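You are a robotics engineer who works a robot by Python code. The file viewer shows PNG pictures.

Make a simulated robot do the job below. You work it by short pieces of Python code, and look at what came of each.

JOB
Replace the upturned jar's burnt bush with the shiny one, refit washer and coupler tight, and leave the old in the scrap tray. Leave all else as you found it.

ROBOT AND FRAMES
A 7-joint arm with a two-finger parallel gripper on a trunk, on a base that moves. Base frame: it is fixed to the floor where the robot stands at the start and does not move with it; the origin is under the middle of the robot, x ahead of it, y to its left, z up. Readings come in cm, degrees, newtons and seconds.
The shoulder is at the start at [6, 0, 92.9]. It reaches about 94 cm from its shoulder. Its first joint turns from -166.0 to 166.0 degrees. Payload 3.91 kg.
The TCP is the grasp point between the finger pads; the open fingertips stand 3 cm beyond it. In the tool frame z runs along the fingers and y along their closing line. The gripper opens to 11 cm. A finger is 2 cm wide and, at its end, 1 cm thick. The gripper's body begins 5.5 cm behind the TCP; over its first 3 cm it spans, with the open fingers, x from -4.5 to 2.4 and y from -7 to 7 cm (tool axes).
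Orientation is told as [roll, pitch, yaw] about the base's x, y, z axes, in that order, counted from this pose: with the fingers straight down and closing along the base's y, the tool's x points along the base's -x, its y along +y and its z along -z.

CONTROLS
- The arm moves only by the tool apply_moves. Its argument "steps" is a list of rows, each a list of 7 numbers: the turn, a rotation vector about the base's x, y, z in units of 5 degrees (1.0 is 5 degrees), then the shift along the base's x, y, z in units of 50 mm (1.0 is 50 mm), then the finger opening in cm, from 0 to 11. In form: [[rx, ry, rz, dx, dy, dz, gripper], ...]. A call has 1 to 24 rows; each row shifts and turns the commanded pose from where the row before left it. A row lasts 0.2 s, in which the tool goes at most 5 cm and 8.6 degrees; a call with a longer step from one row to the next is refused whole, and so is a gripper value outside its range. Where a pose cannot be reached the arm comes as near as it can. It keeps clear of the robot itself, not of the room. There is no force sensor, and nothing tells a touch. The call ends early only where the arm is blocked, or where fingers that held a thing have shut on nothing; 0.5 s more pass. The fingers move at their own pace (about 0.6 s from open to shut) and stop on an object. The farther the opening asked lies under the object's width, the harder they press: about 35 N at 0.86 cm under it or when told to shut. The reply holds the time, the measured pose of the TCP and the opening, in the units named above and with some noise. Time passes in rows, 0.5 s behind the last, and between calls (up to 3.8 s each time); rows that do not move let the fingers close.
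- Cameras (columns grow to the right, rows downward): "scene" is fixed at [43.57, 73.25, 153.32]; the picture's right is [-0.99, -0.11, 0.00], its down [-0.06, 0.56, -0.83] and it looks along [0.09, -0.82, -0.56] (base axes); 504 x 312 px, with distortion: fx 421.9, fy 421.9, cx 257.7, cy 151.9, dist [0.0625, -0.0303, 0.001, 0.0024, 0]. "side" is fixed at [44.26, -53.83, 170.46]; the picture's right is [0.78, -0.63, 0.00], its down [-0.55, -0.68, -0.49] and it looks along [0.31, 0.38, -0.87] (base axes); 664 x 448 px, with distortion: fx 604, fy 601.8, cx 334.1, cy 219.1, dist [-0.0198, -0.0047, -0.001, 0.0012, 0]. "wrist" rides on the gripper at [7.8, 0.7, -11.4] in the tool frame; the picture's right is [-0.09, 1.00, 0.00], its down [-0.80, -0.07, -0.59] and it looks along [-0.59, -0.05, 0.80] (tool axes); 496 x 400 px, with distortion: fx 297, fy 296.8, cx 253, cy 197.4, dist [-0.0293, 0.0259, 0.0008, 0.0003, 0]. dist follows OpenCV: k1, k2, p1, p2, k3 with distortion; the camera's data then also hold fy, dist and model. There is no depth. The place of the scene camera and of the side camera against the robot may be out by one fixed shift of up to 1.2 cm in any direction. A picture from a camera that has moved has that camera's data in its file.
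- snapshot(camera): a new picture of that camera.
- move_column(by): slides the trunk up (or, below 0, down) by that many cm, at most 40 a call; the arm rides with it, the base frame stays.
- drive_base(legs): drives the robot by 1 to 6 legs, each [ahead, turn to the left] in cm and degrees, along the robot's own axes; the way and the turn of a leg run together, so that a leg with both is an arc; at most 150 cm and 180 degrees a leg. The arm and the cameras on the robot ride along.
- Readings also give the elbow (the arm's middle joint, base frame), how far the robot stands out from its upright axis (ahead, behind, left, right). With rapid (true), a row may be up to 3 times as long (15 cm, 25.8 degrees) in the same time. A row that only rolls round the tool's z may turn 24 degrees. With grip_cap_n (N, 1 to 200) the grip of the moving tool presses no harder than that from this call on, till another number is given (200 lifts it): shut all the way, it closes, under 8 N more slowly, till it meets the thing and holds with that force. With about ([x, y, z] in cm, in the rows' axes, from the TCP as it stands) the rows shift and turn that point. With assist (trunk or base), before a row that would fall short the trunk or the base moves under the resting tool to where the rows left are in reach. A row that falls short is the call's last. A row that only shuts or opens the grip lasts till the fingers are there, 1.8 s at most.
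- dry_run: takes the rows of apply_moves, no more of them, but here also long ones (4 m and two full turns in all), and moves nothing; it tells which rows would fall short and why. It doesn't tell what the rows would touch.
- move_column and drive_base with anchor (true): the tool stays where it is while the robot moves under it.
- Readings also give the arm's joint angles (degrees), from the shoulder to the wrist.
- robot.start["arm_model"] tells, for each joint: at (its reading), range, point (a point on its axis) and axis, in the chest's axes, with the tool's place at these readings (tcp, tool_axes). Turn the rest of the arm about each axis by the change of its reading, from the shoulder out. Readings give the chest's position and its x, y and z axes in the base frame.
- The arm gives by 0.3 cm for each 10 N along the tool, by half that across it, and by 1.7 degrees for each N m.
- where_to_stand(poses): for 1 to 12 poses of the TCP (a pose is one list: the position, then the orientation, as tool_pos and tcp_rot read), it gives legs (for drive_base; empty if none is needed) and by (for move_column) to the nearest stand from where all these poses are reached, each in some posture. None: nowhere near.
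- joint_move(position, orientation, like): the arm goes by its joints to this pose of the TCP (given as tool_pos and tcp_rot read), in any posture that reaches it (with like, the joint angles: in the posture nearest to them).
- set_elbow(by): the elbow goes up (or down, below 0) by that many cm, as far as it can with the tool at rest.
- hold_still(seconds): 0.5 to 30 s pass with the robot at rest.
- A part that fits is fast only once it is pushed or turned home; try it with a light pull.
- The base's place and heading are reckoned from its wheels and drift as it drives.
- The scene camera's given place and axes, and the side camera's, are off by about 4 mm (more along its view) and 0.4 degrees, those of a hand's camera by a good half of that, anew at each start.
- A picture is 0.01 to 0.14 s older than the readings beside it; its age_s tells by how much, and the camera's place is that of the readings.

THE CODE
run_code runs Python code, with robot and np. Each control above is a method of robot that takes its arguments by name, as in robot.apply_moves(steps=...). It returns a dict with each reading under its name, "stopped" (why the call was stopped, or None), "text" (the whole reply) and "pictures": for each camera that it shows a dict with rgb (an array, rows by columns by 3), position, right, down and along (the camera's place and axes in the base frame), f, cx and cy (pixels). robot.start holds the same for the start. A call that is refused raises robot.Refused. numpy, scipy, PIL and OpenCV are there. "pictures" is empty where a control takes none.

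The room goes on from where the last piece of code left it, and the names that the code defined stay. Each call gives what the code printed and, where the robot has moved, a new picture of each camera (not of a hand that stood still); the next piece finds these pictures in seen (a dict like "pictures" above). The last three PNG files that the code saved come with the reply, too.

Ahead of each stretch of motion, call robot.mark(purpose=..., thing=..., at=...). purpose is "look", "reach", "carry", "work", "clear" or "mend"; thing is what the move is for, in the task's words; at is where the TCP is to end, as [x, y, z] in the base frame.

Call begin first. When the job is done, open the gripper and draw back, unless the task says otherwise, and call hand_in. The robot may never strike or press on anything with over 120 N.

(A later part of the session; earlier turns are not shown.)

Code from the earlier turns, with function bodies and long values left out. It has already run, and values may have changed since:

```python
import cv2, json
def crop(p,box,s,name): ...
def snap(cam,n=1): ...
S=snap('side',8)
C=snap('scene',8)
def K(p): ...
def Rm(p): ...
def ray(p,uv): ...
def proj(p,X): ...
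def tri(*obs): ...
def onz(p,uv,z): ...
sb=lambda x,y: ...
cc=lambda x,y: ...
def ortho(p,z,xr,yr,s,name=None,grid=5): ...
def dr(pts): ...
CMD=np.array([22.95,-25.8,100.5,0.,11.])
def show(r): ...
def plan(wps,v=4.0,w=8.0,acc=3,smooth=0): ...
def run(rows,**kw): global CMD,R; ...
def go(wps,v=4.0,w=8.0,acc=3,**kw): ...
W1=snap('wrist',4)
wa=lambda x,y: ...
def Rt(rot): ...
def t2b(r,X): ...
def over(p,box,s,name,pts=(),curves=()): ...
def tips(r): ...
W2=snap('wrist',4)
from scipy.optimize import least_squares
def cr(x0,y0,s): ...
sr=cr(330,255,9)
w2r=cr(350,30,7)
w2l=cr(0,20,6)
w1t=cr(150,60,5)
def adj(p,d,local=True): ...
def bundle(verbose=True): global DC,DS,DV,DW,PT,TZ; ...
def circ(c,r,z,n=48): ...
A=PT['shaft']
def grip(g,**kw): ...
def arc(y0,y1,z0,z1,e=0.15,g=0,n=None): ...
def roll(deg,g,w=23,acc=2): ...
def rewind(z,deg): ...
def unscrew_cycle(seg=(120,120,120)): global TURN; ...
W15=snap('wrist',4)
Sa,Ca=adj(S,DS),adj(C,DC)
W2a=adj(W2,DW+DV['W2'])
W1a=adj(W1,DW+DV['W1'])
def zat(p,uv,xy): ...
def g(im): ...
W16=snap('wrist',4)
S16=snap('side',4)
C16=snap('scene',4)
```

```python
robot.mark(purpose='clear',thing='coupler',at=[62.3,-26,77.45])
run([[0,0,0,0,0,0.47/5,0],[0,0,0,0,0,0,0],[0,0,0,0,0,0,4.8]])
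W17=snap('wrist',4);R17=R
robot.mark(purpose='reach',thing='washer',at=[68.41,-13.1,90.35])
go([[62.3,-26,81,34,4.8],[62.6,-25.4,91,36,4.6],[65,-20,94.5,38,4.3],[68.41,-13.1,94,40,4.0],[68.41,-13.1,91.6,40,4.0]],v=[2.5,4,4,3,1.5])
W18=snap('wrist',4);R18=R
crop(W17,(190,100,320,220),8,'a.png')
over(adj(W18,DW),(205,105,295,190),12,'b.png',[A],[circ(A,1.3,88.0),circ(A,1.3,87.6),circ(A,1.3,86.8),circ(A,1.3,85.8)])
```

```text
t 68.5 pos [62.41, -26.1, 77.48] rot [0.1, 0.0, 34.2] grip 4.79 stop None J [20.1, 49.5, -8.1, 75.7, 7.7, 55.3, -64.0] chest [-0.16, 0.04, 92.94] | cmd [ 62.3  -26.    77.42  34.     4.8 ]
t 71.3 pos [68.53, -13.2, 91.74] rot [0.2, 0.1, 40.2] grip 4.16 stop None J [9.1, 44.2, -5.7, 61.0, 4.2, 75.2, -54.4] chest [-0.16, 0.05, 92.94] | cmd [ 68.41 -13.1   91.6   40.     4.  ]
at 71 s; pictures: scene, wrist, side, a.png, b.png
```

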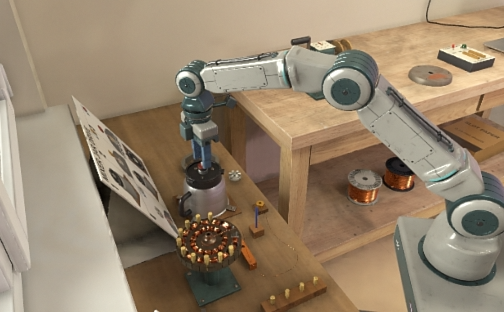

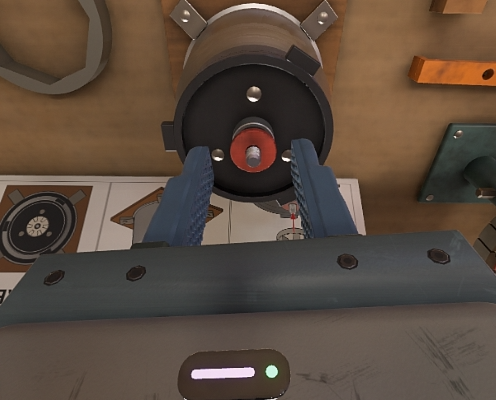

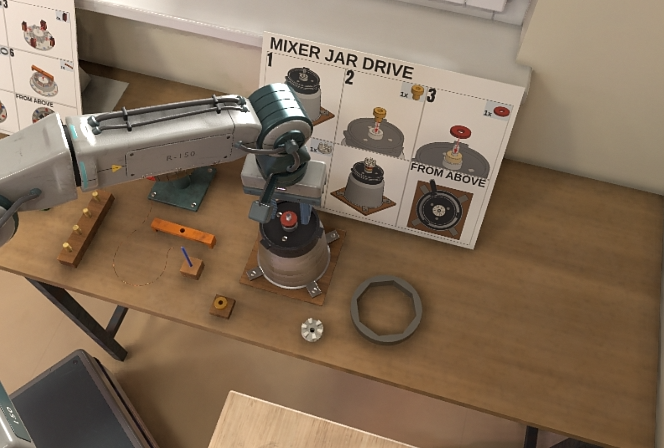

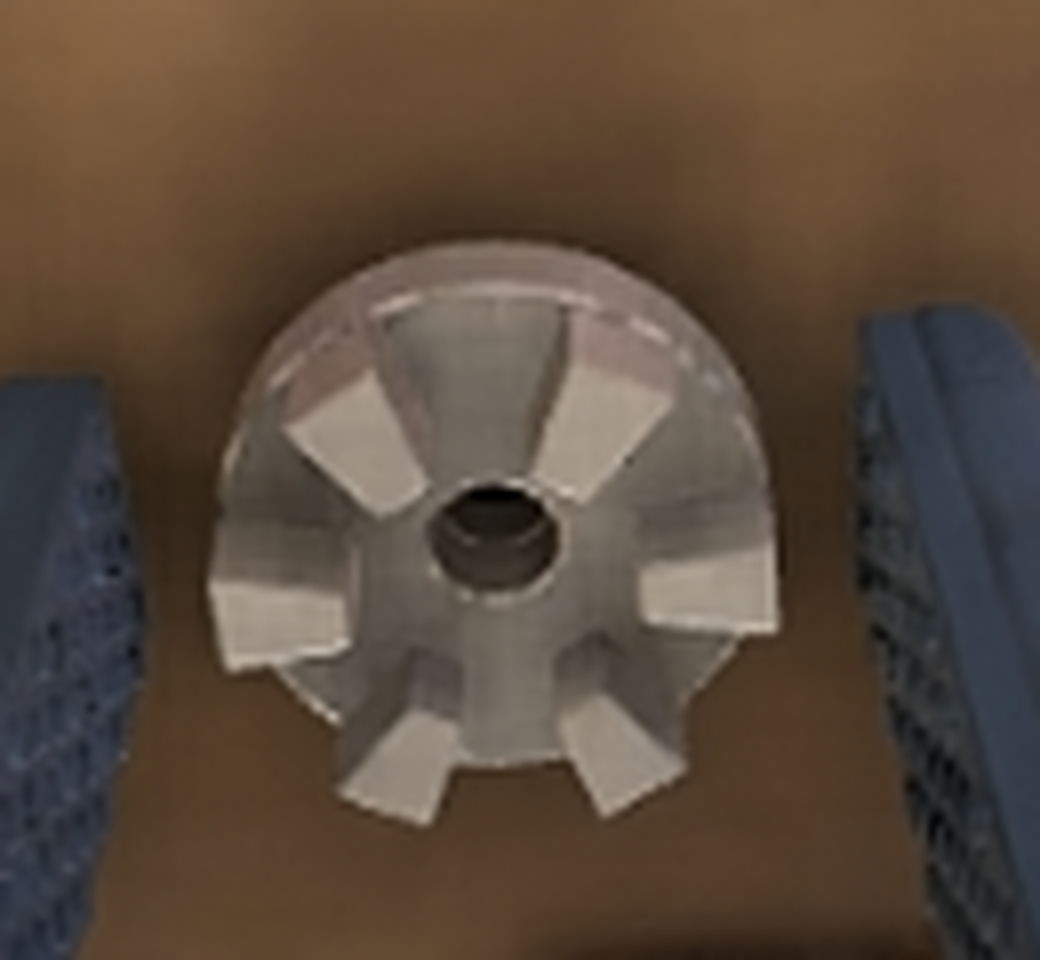

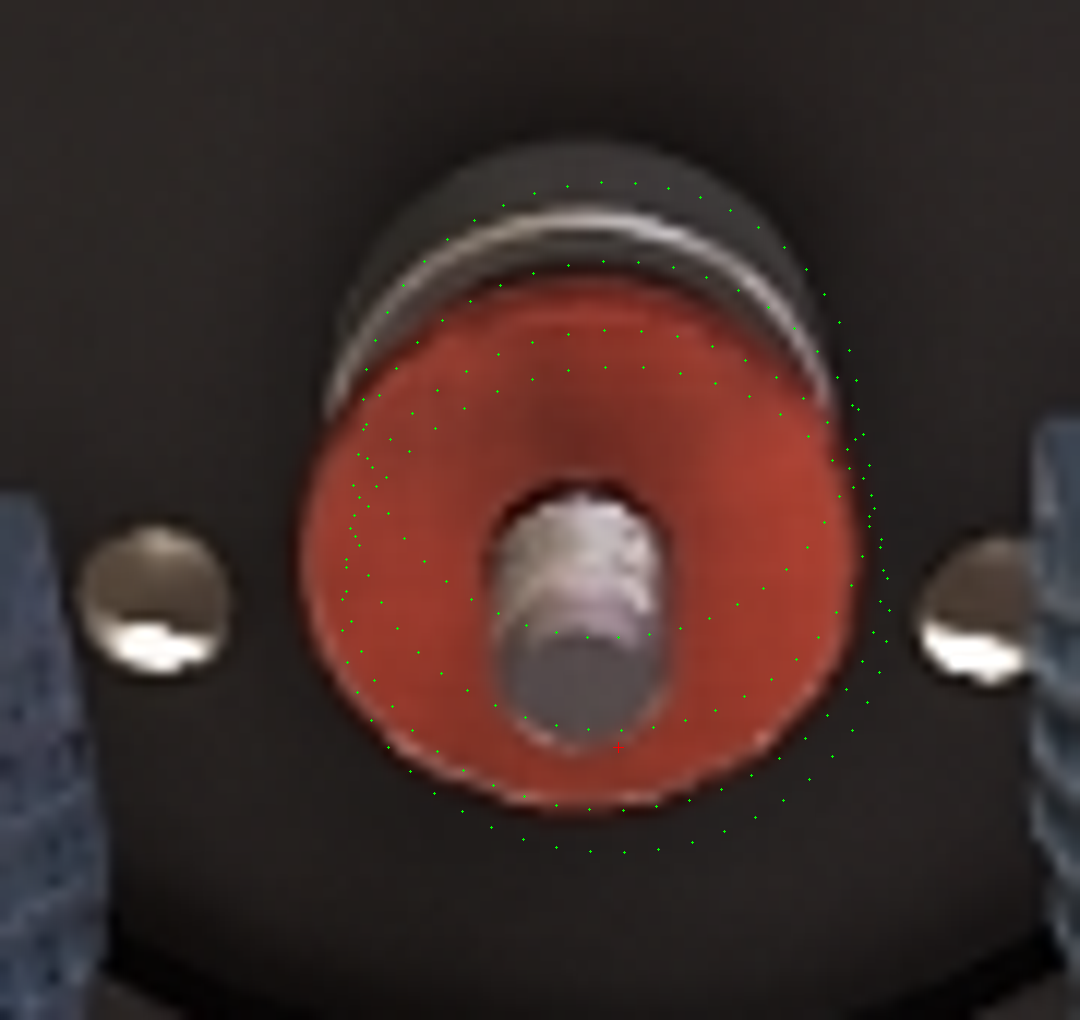

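```python
VV=[(globals()['W%d'%i],globals()['R%d'%i]) for i in range(1,19)]
ps=[];ms=[]
for w,r in VV:
    M=Rt(r['tcp_rot']);ps.append(M.T@(w['position']-np.array(r['tool_pos'])));ms.append(Rm(w)@M)
print(np.mean(ps,0),np.std(ps,0),ps[0],ps[1])
TC=dict(W1);TC['position']=np.mean(ps,0);TC['right'],TC['down'],TC['along']=np.mean(ms,0)
# hand frame H: origin TCP, z up, x = -tool x (away from camera), y = tool y
F=np.diag([-1,1,-1.])
HC=dict(TC)
for k in('position','right','down','along'): HC[k]=F@TC[k]
def H(w): q=dict(HC);q['rgb']=w['rgb'];return q
c8=cr(190,100,8)
for uv in (w1t(177,444),w1t(214,597),w1t(828,393),w1t(820,553)): print([onz(HC,uv,z) for z in(-2.6,-2.8,-3)])
from scipy.ndimage import map_coordinates,gaussian_filter1d
def fitc(w,c,r,z,sign=1,span=0.25,ch=None,angs=None,it=3):
    p=H(w);im=w['rgb'].mean(2) if ch is None else w['rgb']@np.array(ch,float)
    a=np.radians(np.arange(0,360,3.) if angs is None else angs);c=np.array(c,float)
    for k in range(it):
        rr=r+np.linspace(-span,span,41)
        X=np.stack([c[0]+np.outer(np.cos(a),rr),c[1]+np.outer(np.sin(a),rr),np.full((len(a),41),z)],-1)
        uv=proj(p,X.reshape(-1,3));v=map_coordinates(im,[uv[:,1],uv[:,0]],order=3).reshape(len(a),41)
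        gq=sign*gaussian_filter1d(v,2,axis=1,order=1);j=gq.argmax(1);ok=(j>1)&(j<39)
        jj=j[ok];ii=np.where(ok)[0];den=gq[ii,jj-1]-2*gq[ii,jj]+gq[ii,jj+1];sub=.5*(gq[ii,jj-1]-gq[ii,jj+1])/np.minimum(den,-1e-9)
        re=rr[jj]+sub*(rr[1]-rr[0]);E=c+re[:,None]*np.stack([np.cos(a[ok]),np.sin(a[ok])],1)
        s=least_squares(lambda x:np.linalg.norm(E-x[:2],axis=1)-x[2],[*c,r],loss='cauchy',f_scale=0.02)
        c,r=s.x[:2],s.x[2];span=max(span*.7,.15)
    return c,r,float(np.median(abs(s.fun)))
RA=np.r_[-24:25:2,76:285:2]
for i in (4,5,6,7,9,10,11,12,13,14,15,18):
    w,r=VV[i-1];z=86.3-r['tool_pos'][2];c,rr,e=fitc(w,(0,0),4.35,z,1,0.35,angs=RA);print(i,r['tool_pos'],c.round(3),round(rr,3),round(e,3))
over(H(W18),(165,45,345,215),6,'a.png',[],[circ(c,rr,z,90)])
```

```text
[  7.77150761   0.718497   -11.36815649] [0.13922075 0.17336048 0.0935232 ] [  7.60137581   0.65998624 -11.47675058] [  7.67808067   0.86059599 -11.35968977]
[array([-0.97, -3.45, -2.6 ]), array([-0.87, -3.51, -2.8 ]), array([-0.77, -3.57, -3.  ])]
[array([ 0.94, -3.46, -2.6 ]), array([ 1.07, -3.52, -2.8 ]), array([ 1.19, -3.58, -3.  ])]
[array([-0.95,  3.31, -2.6 ]), array([-0.85,  3.34, -2.8 ]), array([-0.76,  3.38, -3.  ])]
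[array([ 0.96,  3.29, -2.6 ]), array([ 1.09,  3.32, -2.8 ]), array([ 1.21,  3.36, -3.  ])]
4 [68.29, -13.16, 91.45] [ 0.08  -0.095] 4.405 0.016
5 [68.33, -13.2, 91.46] [ 0.098 -0.11 ] 4.409 0.013
6 [68.51, -12.92, 91.44] [ 0.041 -0.09 ] 4.363 0.017
7 [68.26, -13.09, 91.59] [ 0.114 -0.067] 4.424 0.013
9 [68.53, -13.11, 91.55] [ 0.266 -0.067] 4.417 0.009
10 [68.28, -12.91, 91.6] [ 0.259 -0.108] 4.41 0.015
11 [68.41, -13.04, 91.62] [ 0.268 -0.109] 4.382 0.016
12 [68.51, -13.14, 91.68] [ 0.273 -0.077] 4.422 0.012
13 [68.48, -13.08, 91.86] [ 0.334 -0.072] 4.423 0.01
14 [68.44, -13.16, 91.85] [ 0.144 -0.075] 4.392 0.015
15 [68.37, -13.15, 92.5] [ 0.218 -0.116] 4.415 0.014
18 [68.53, -13.2, 91.74] [0.192 0.007] 4.377 0.009
at 71 s; pictures: a.png
```

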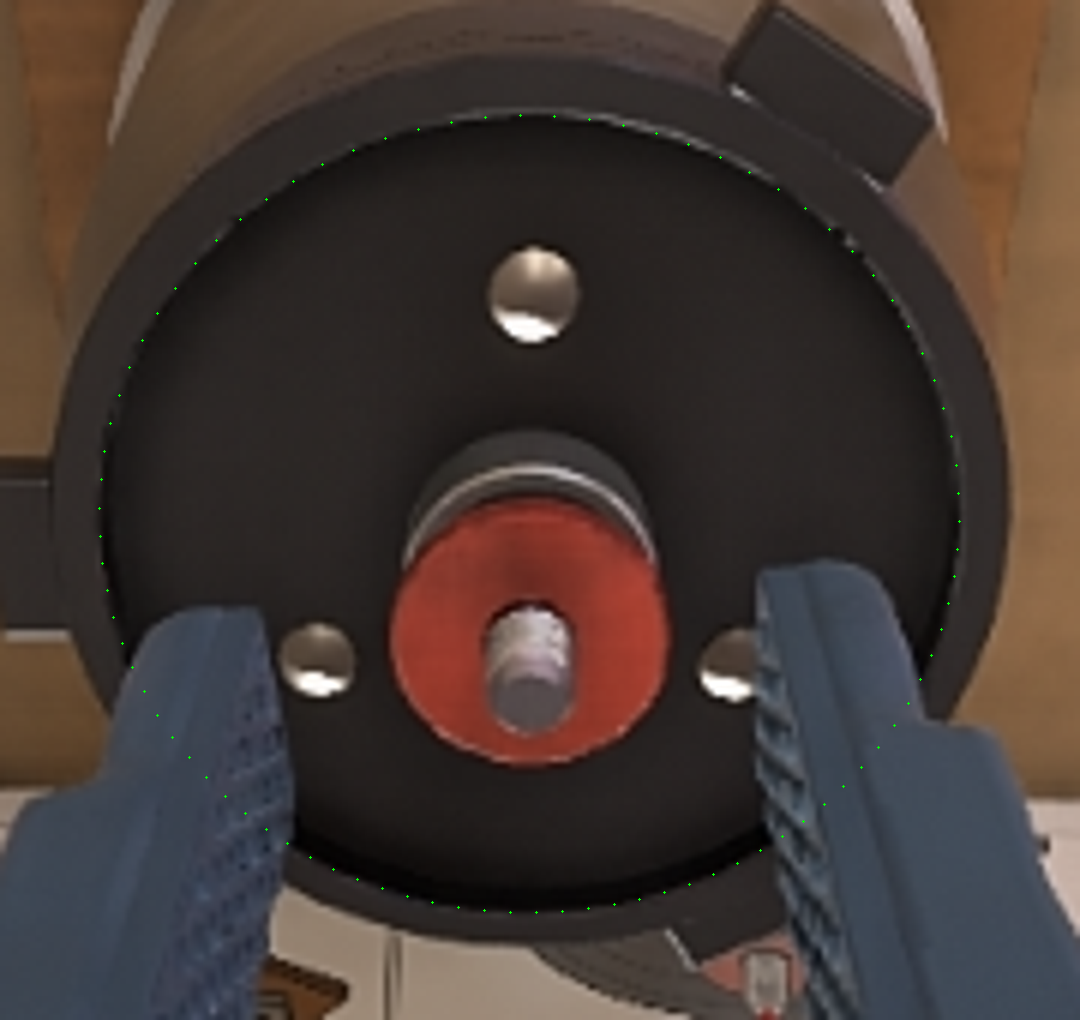

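```python
HC['position']=HC['position']+np.array([-0.2,0.095,0])
def hb(dx,dy,dz=0,dyaw=0,g=None):
    a=np.radians(CMD[3]);q=CMD+np.array([dx*np.cos(a)-dy*np.sin(a),dx*np.sin(a)+dy*np.cos(a),dz,dyaw,0])
    if g is not None:q[4]=g
    return q
def jar(w,ztcp):
    c,rr,e=fitc(w,(0,0),4.39,86.3-ztcp,1,0.35,angs=RA);print('jar in hand',c.round(3),'R',round(rr,3),'err',round(e,3));return c,rr
go([hb(-0.01,0.1,-1.32,g=3.6)],v=0.7,acc=2)
W19=snap('wrist',4);R19=R;jar(W19,R['tool_pos'][2])
grip(0)
W20=snap('wrist',4);R20=R;jar(W20,R['tool_pos'][2])
crop(W19,(205,115,295,200),12,'a.png');crop(W20,(205,115,295,200),12,'b.png')
crop(snap('side',4),(255,180,330,255),14,'c.png')
```

```text
t 72.3 pos [68.35, -13.14, 90.1] rot [0.3, 0.1, 40.2] grip 3.57 stop None J [9.0, 44.5, -5.6, 62.8, 4.2, 73.1, -54.4] chest [-0.17, 0.05, 92.94] | cmd [ 68.34 -13.03  90.28  40.     3.6 ]
jar in hand [-0.051 -0.011] R 4.353 err 0.009
t 72.8 pos [68.36, -13.13, 90.1] rot [0.3, 0.1, 40.2] grip 2.48 stop None J [9.0, 44.5, -5.6, 62.8, 4.2, 73.1, -54.4] chest [-0.16, 0.05, 92.94] | cmd [ 68.34 -13.03  90.28  40.     0.  ]
jar in hand [-0.086 -0.029] R 4.338 err 0.009
at 73 s; pictures: scene, wrist, side, a.png, b.png, c.png
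```

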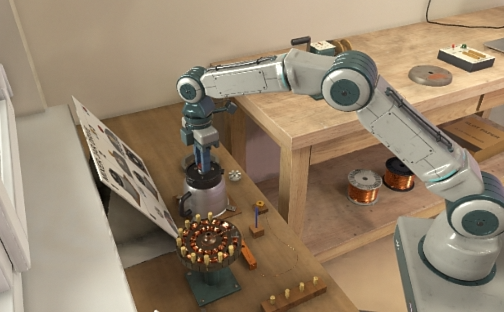

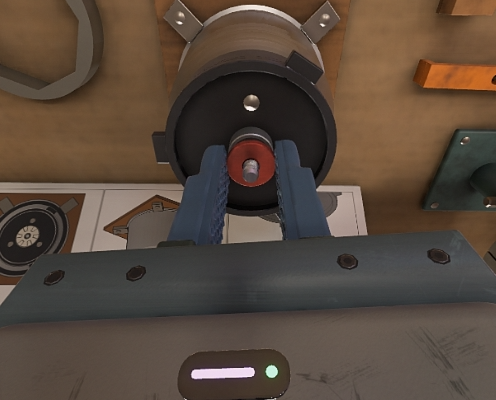

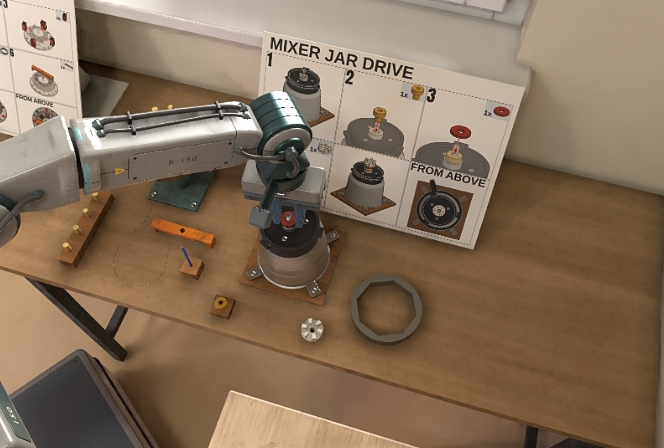

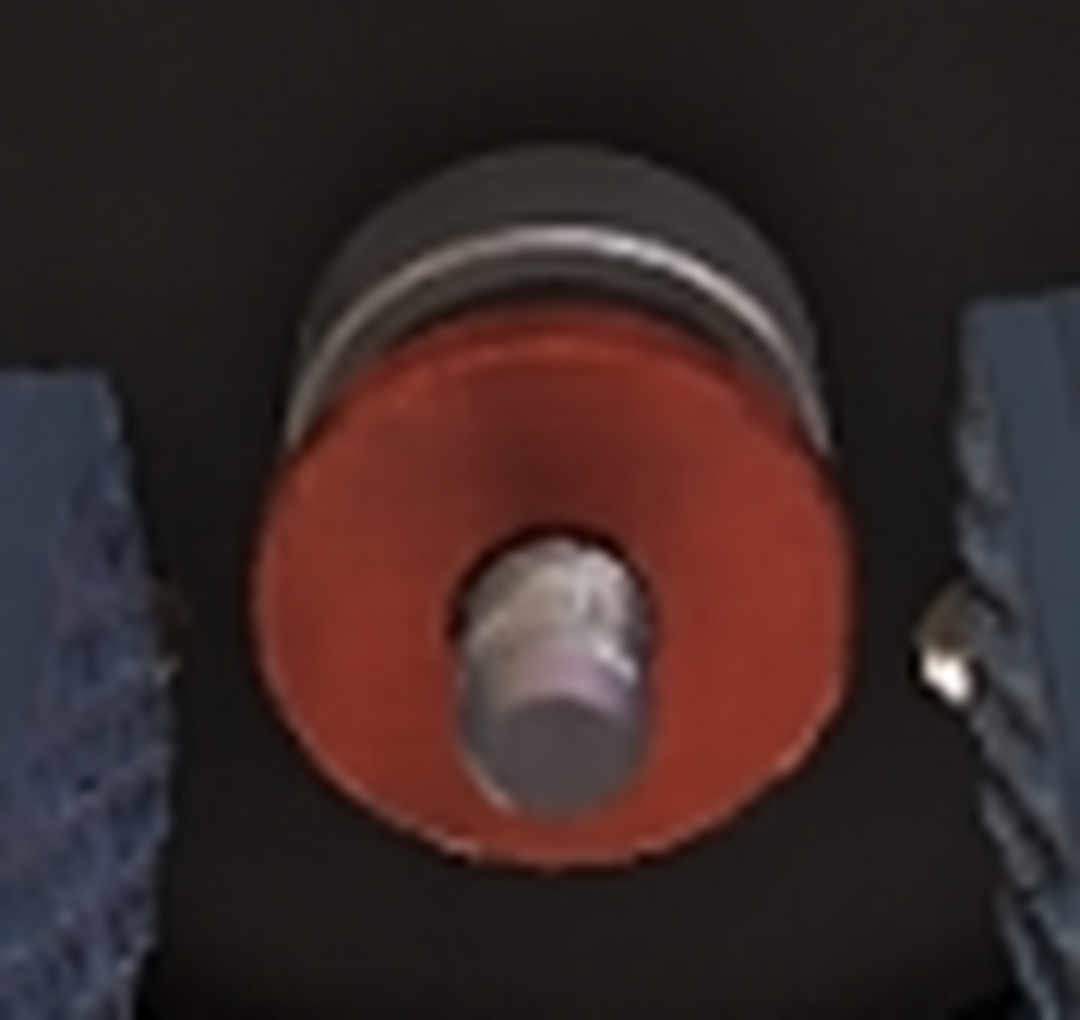

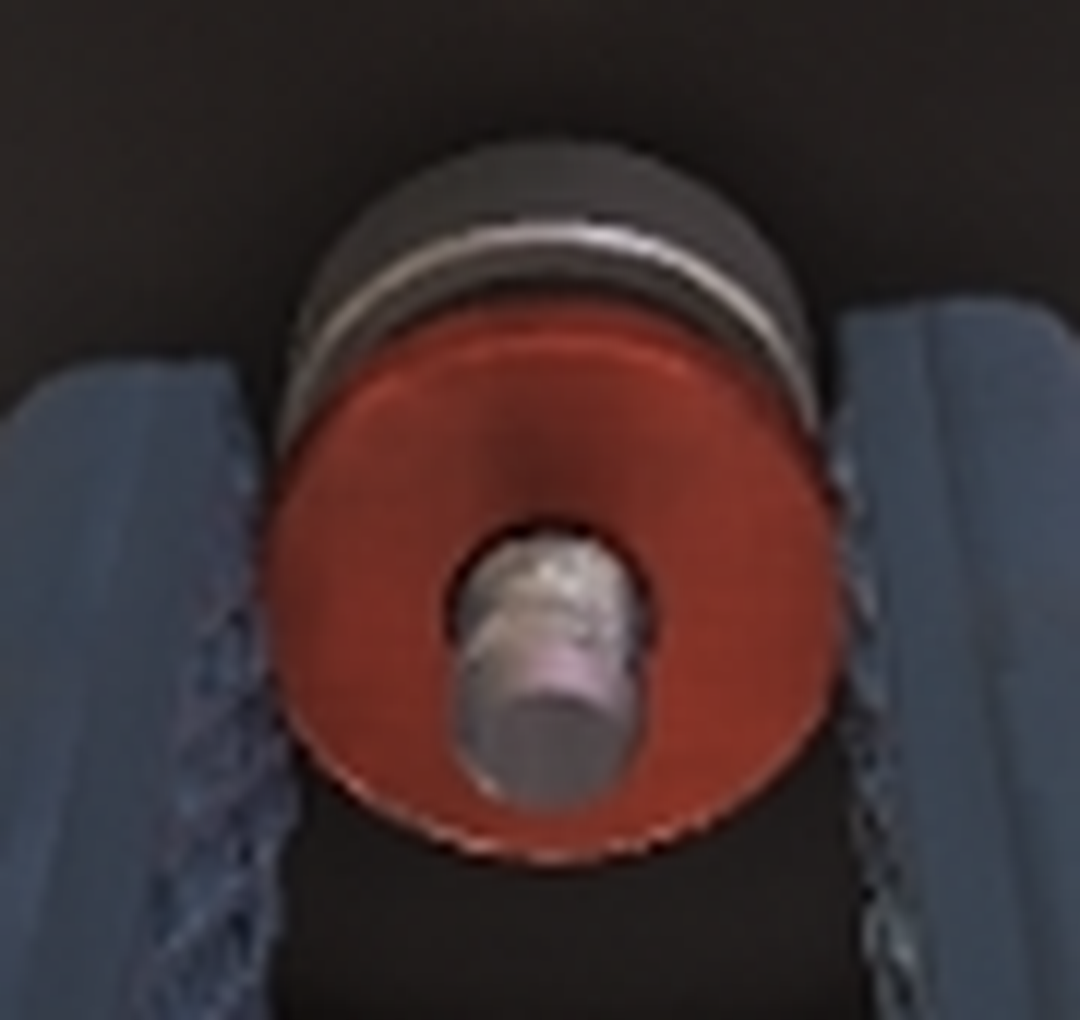

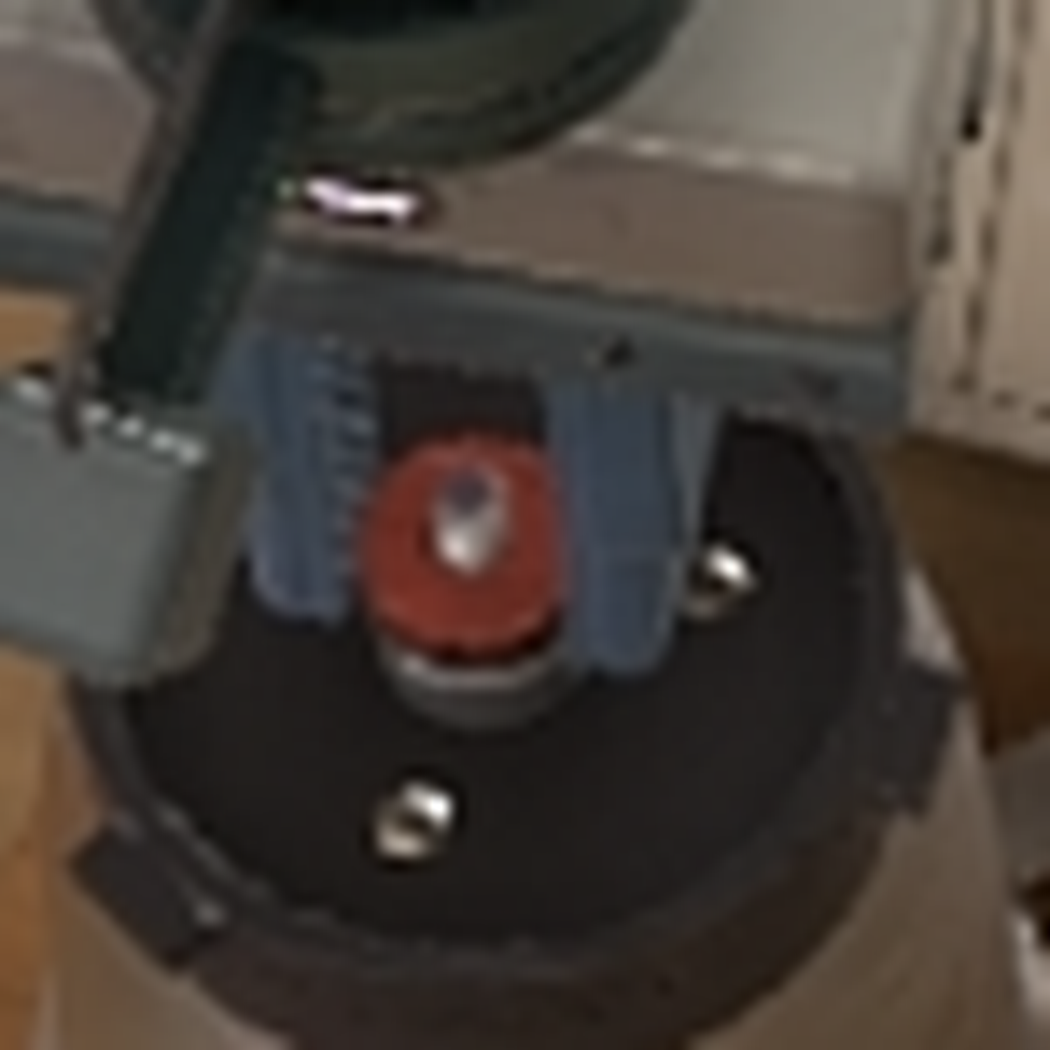

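```python
robot.mark(purpose='carry',thing='washer',at=[58,-19.6,76.95])
JW=CMD.copy()
go([hb(0,0,2.2),hb(0,0,3.4),[60,-18.4,93,36,0],[58,-19.6,89,34,0],[58,-19.6,78.2,34,0],[58,-19.6,76.95,34,0]],v=[0.9,2,3.5,3.5,3,0.6])
W21=snap('wrist',4);R21=R
crop(W21,(205,115,295,200),12,'a.png')
S21=snap('side',4);C21=snap('scene',4)
crop(S21,(240,280,340,360),11,'b.png')
crop(C21,(178,145,268,215),12,'c.png')
```

```text
t 76.1 pos [58.24, -19.72, 77.08] rot [0.0, -0.2, 34.2] grip 2.48 stop None J [15.5, 41.4, -7.6, 92.7, 7.3, 46.4, -60.5] chest [0.1, 0.0, 92.75] | cmd [ 58.   -19.6   76.95  34.     0.  ]
at 76 s; pictures: scene, wrist, side, a.png, b.png, c.png
```

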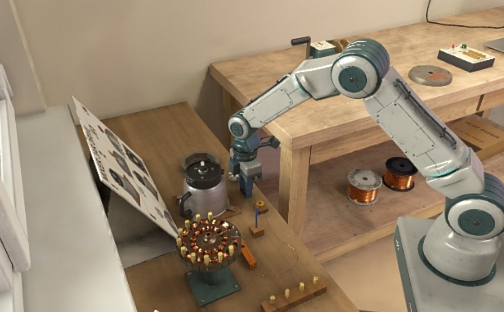

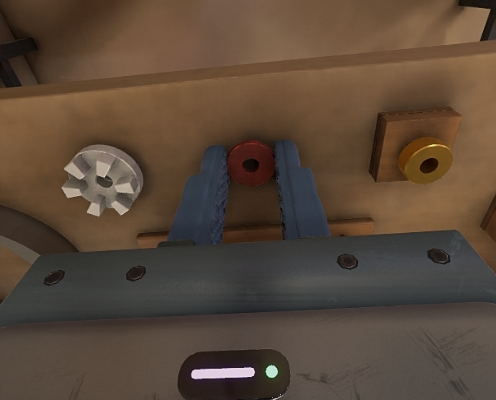

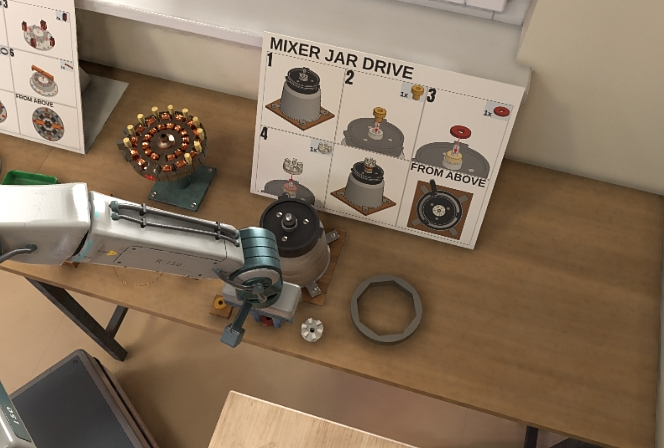

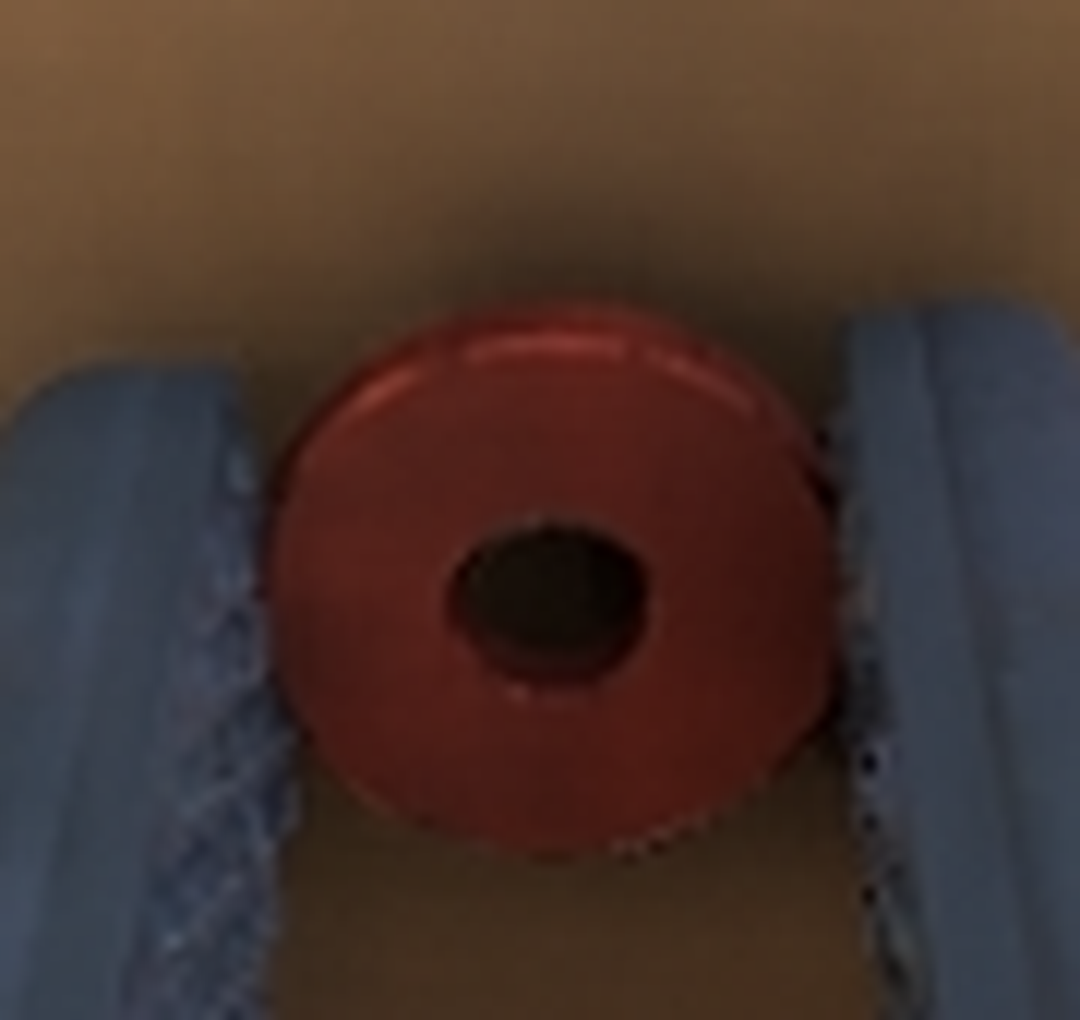

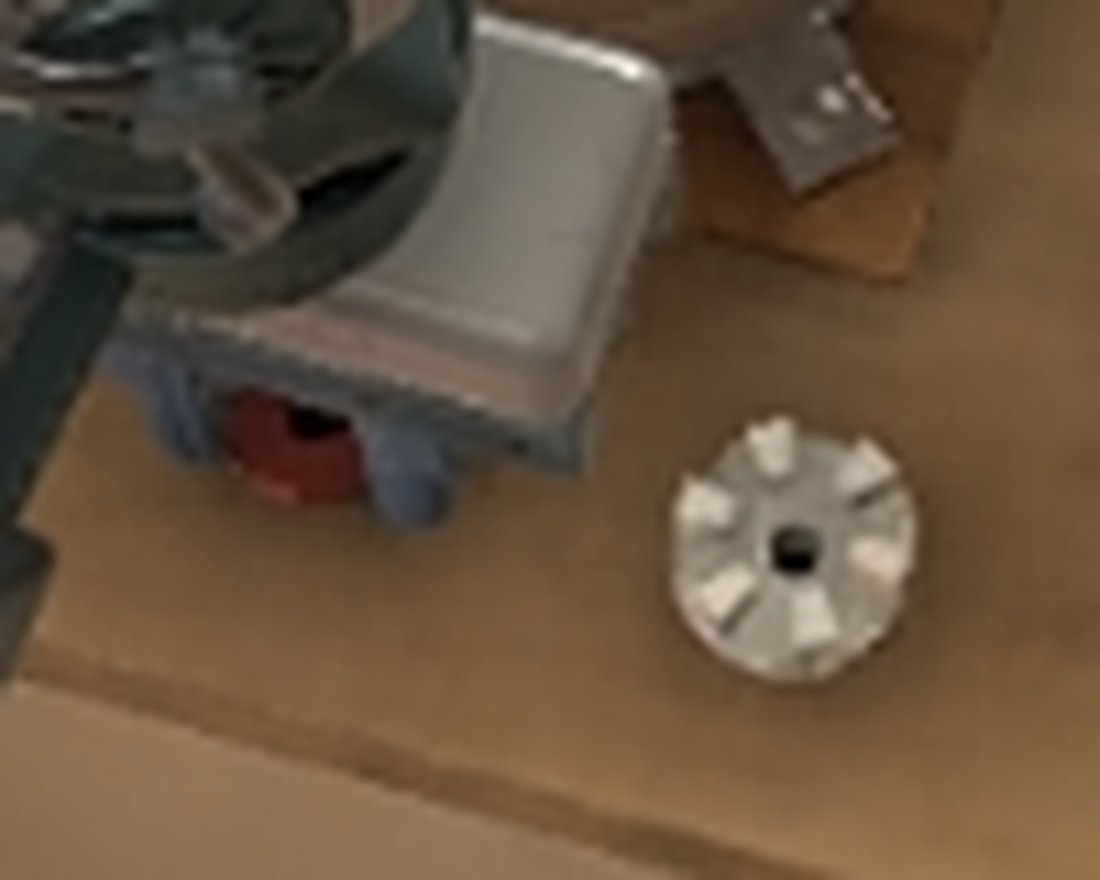

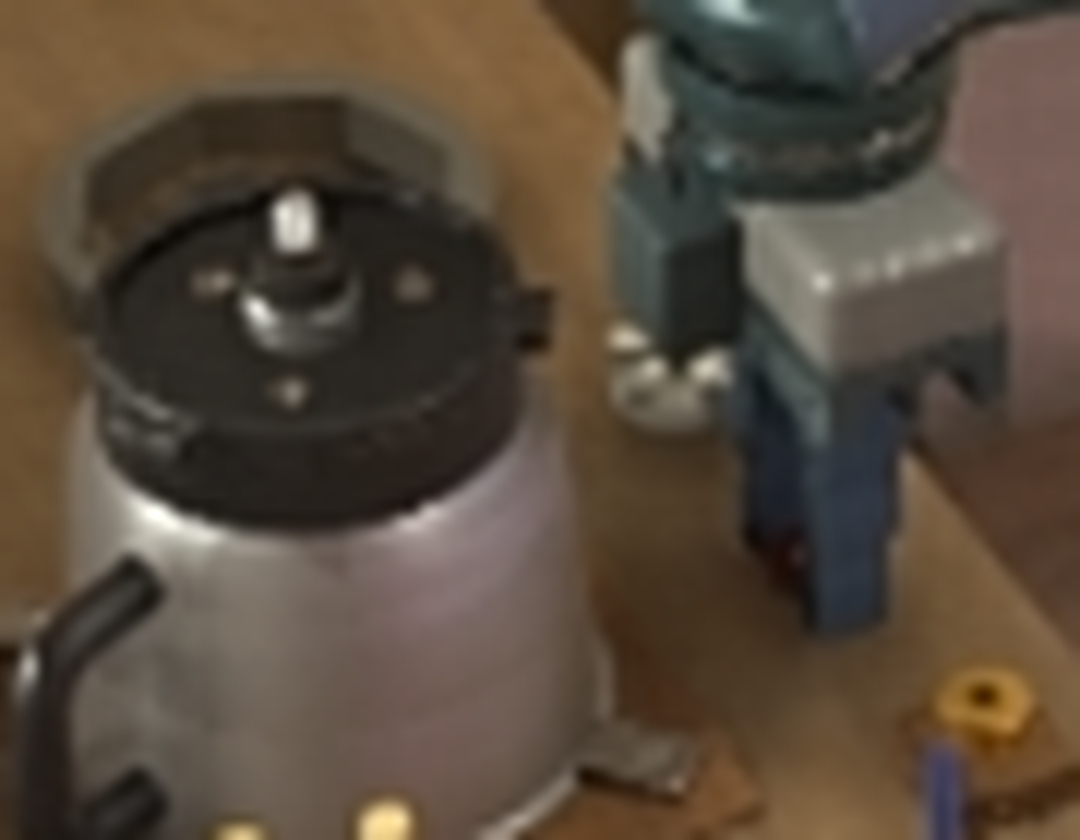

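```python
robot.mark(purpose='clear',thing='washer',at=[58,-19.6,77.0])
run([[0,0,0,0,0,0.05/5,0],[0,0,0,0,0,0,3.7]])
W22=snap('wrist',4);R22=R
robot.mark(purpose='reach',thing='burnt bush',at=[68.38,-13.05,89.85])
go([[58,-19.6,80,34,3.7],[58,-19.6,91,36,3.6],[62,-17,94,38,3.5],[68.34,-13.05,93.5,40,3.4],[68.34,-13.05,91.0,40,3.4]],v=[2.5,4,4,3,1.5])
W23=snap('wrist',6);R23=R;c,rr=jar(W23,CMD[2])
crop(W22,(205,115,295,200),12,'a.png')
w=H(W23);w['rgb']=np.clip(w['rgb']*2.5,0,255);z=CMD[2]
over(w,(205,105,295,190),12,'b.png',[[*c,89.18-z]],[circ(c,1.1,87.63-z),circ(c,1.1,86.85-z)])
crop(W22,(360,95,470,195),10,'c.png')
```

```text
t 76.8 pos [58.23, -19.7, 77.08] rot [0.0, -0.1, 34.2] grip 3.65 stop None J [15.4, 41.4, -7.7, 92.7, 7.3, 46.4, -60.4] chest [0.11, 0.0, 92.75] | cmd [ 58.  -19.6  77.   34.    3.7]
t 79.6 pos [68.26, -12.86, 90.95] rot [0.0, 0.2, 39.9] grip 3.38 stop None J [8.8, 43.9, -5.6, 62.3, 3.9, 74.1, -53.7] chest [0.11, -0.01, 92.75] | cmd [ 68.34 -13.05  91.    40.     3.4 ]
jar in hand [-0.082 -0.171] R 4.361 err 0.008
at 80 s; pictures: scene, wrist, side, a.png, b.png, c.png
```

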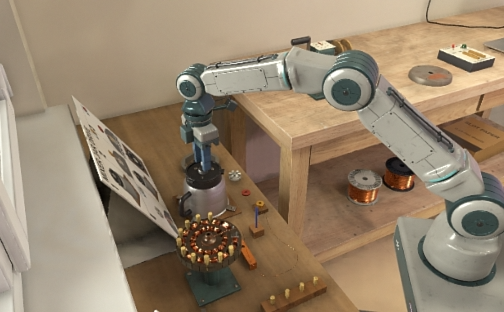

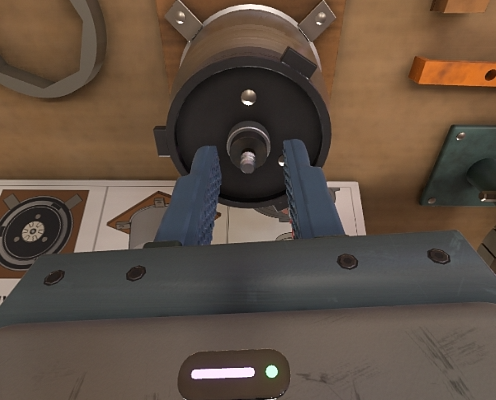

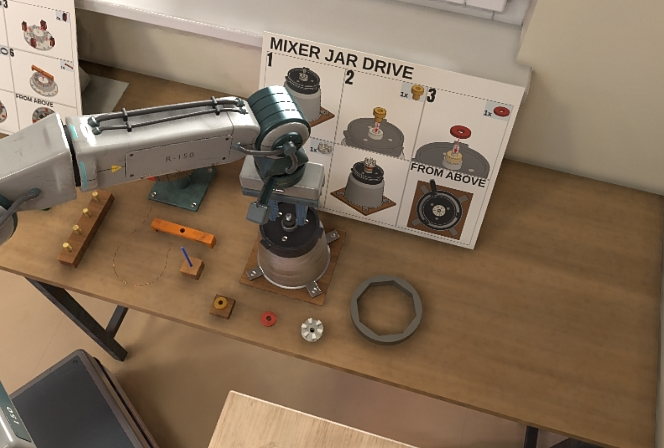

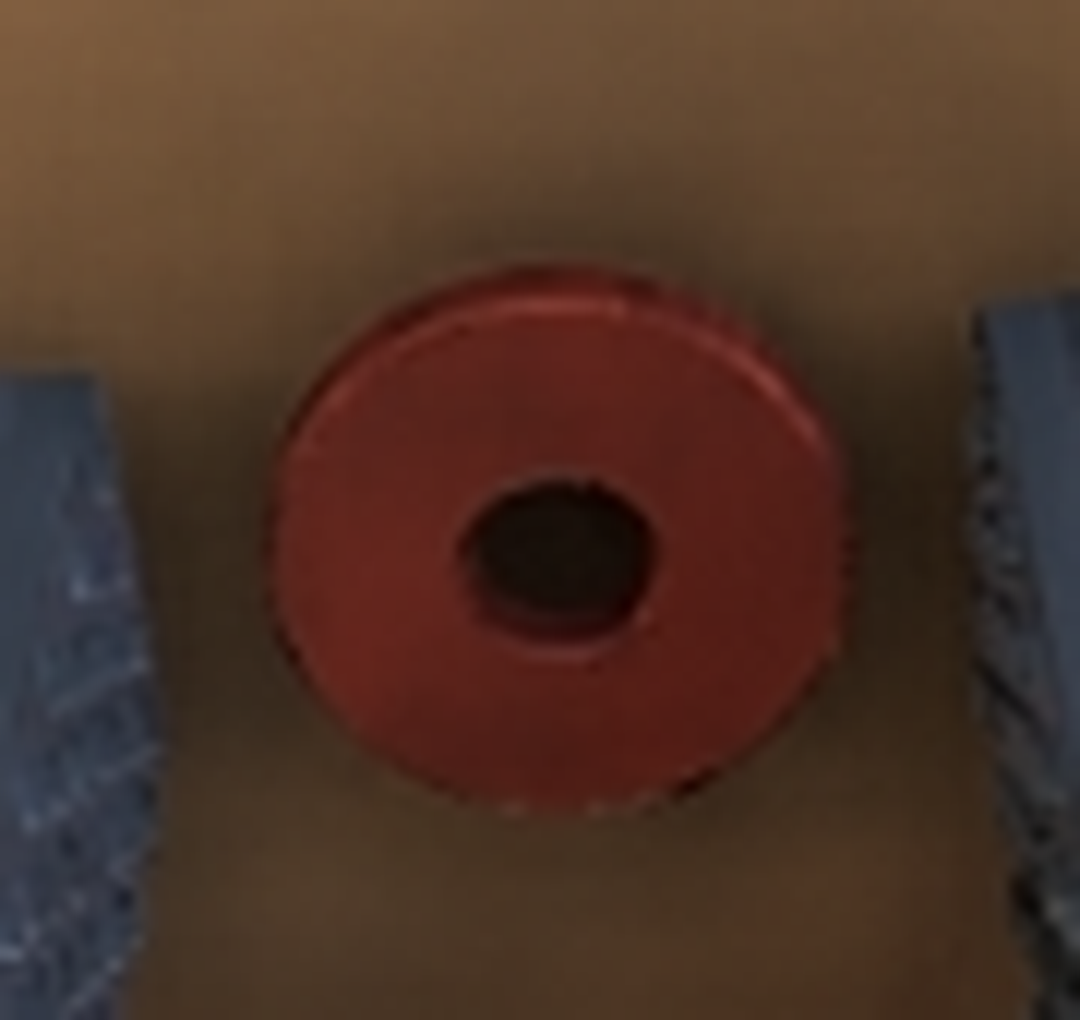

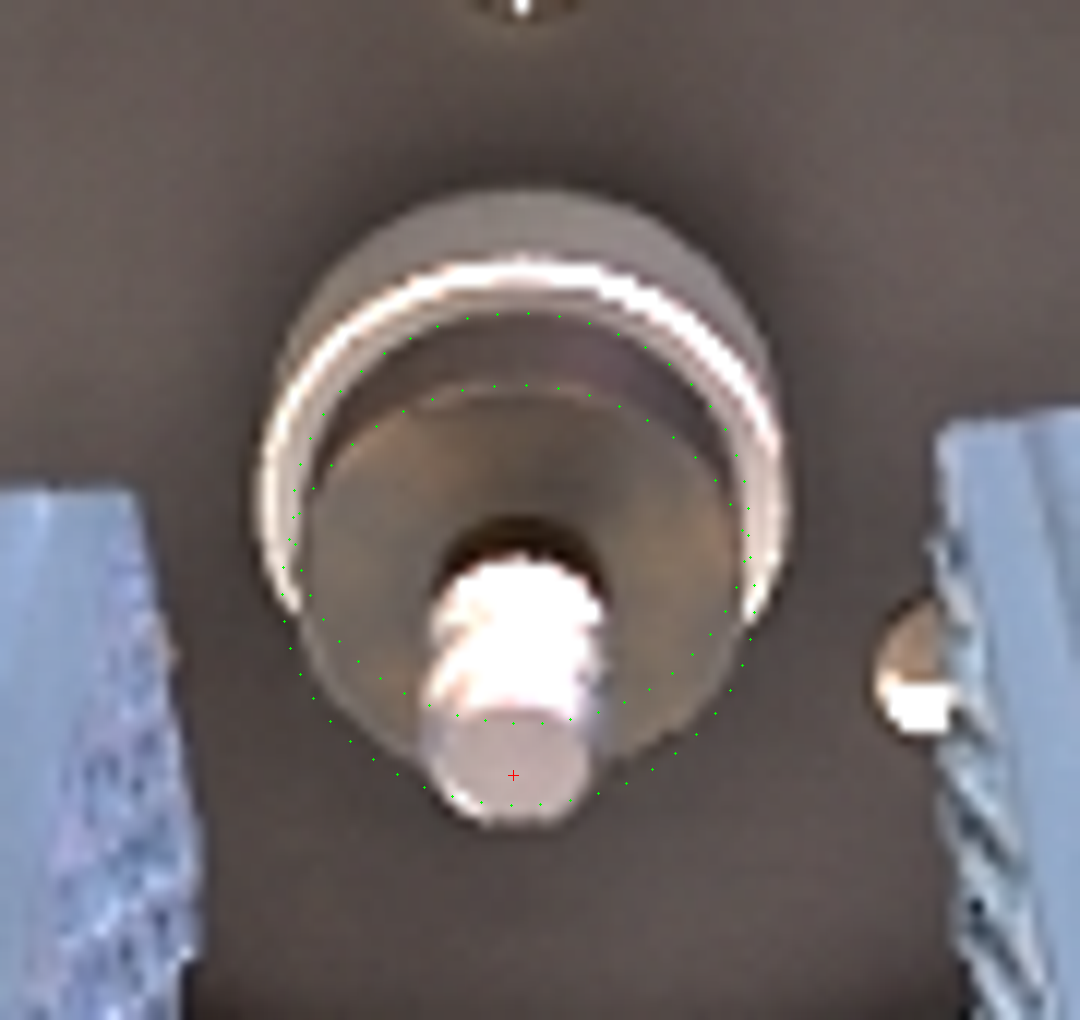

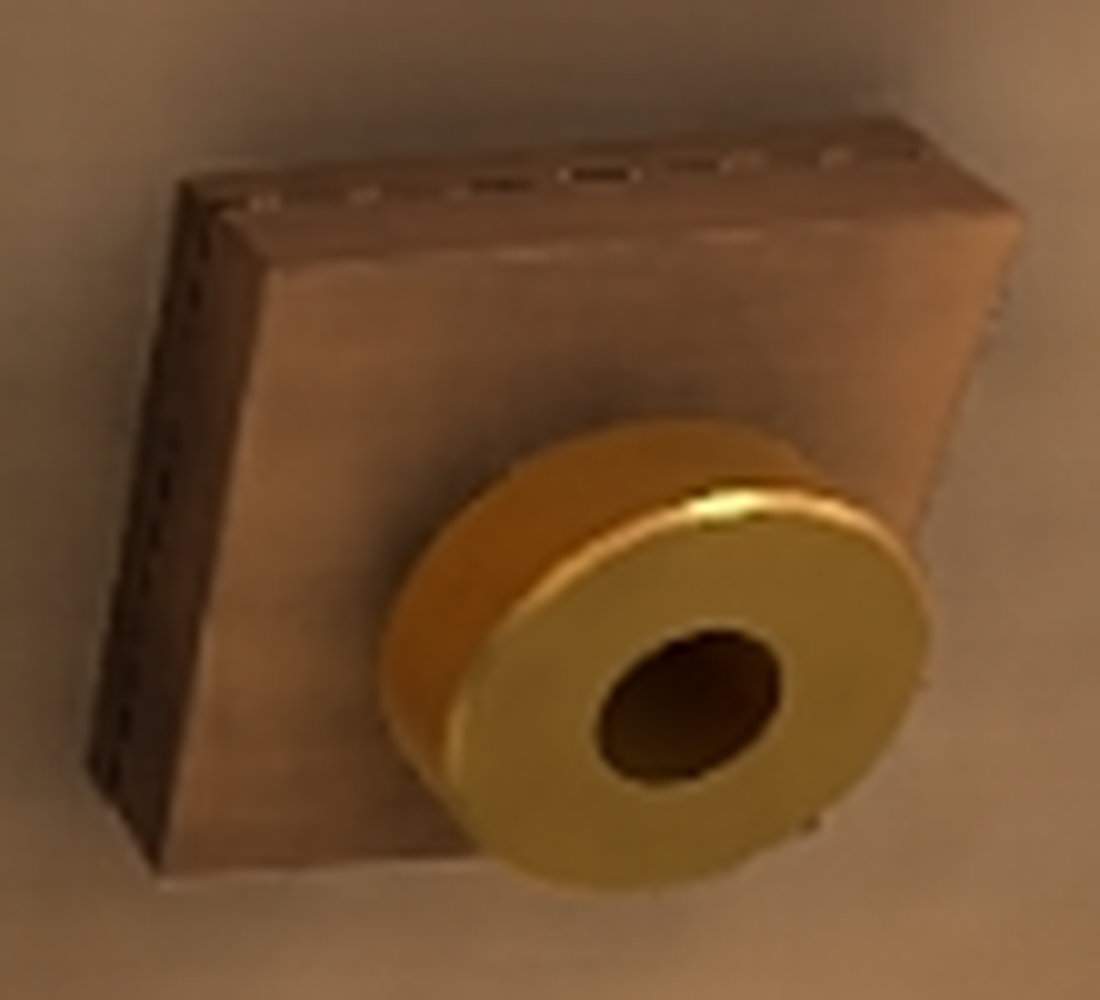

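```python
go([hb(-0.06,-0.16,-1.15,g=3.2)],v=0.7,acc=2)
W24=snap('wrist',4);R24=R;jar(W24,CMD[2])
grip(0)
W25=snap('wrist',6);R25=R;c,rr=jar(W25,CMD[2]);JB=CMD.copy()
def bright(w,k=2.5): q=H(w);q['rgb']=np.clip(w['rgb']*k,0,255);return q
z=CMD[2]
over(bright(W25),(205,115,295,200),12,'b.png',[[*c,89.18-z]],[circ(c,1.05,87.55-z),circ(c,1.05,86.8-z)])
print('tray rim',[onz(Sa,(x/12-.5,150+y/12-.5),77) for x,y in [(140,240),(690,330),(520,670),(-40,560)]],'floor',[onz(Sa,(x/12-.5,150+y/12-.5),74.3) for x,y in [(175,330),(730,430),(580,725)]])
```

```text
t 80.7 pos [68.36, -13.29, 89.89] rot [0.1, 0.2, 39.9] grip 3.38 stop None J [9.1, 44.7, -5.5, 63.0, 3.9, 72.7, -54.0] chest [0.13, -0.01, 92.75] | cmd [ 68.4  -13.21  89.85  40.     3.2 ]
jar in hand [0.125 0.149] R 4.405 err 0.009
t 81.2 pos [68.42, -13.26, 89.83] rot [0.2, 0.2, 39.7] grip 2.01 stop None J [9.1, 44.6, -5.5, 62.9, 4.0, 72.9, -54.0] chest [0.1, 0.01, 92.75] | cmd [ 68.4  -13.21  89.85  40.     0.  ]
jar in hand [0.035 0.009] R 4.374 err 0.01
tray rim [array([37.32, 33.52, 77.  ]), array([43.33, 26.48, 77.  ]), array([38.52, 22.44, 77.  ]), array([32.65, 29.7 , 77.  ])] floor [array([36.82, 34.05, 74.3 ]), array([42.93, 26.66, 74.3 ]), array([38.64, 23.14, 74.3 ])]
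at 81 s; pictures: scene, wrist, side, b.png
```

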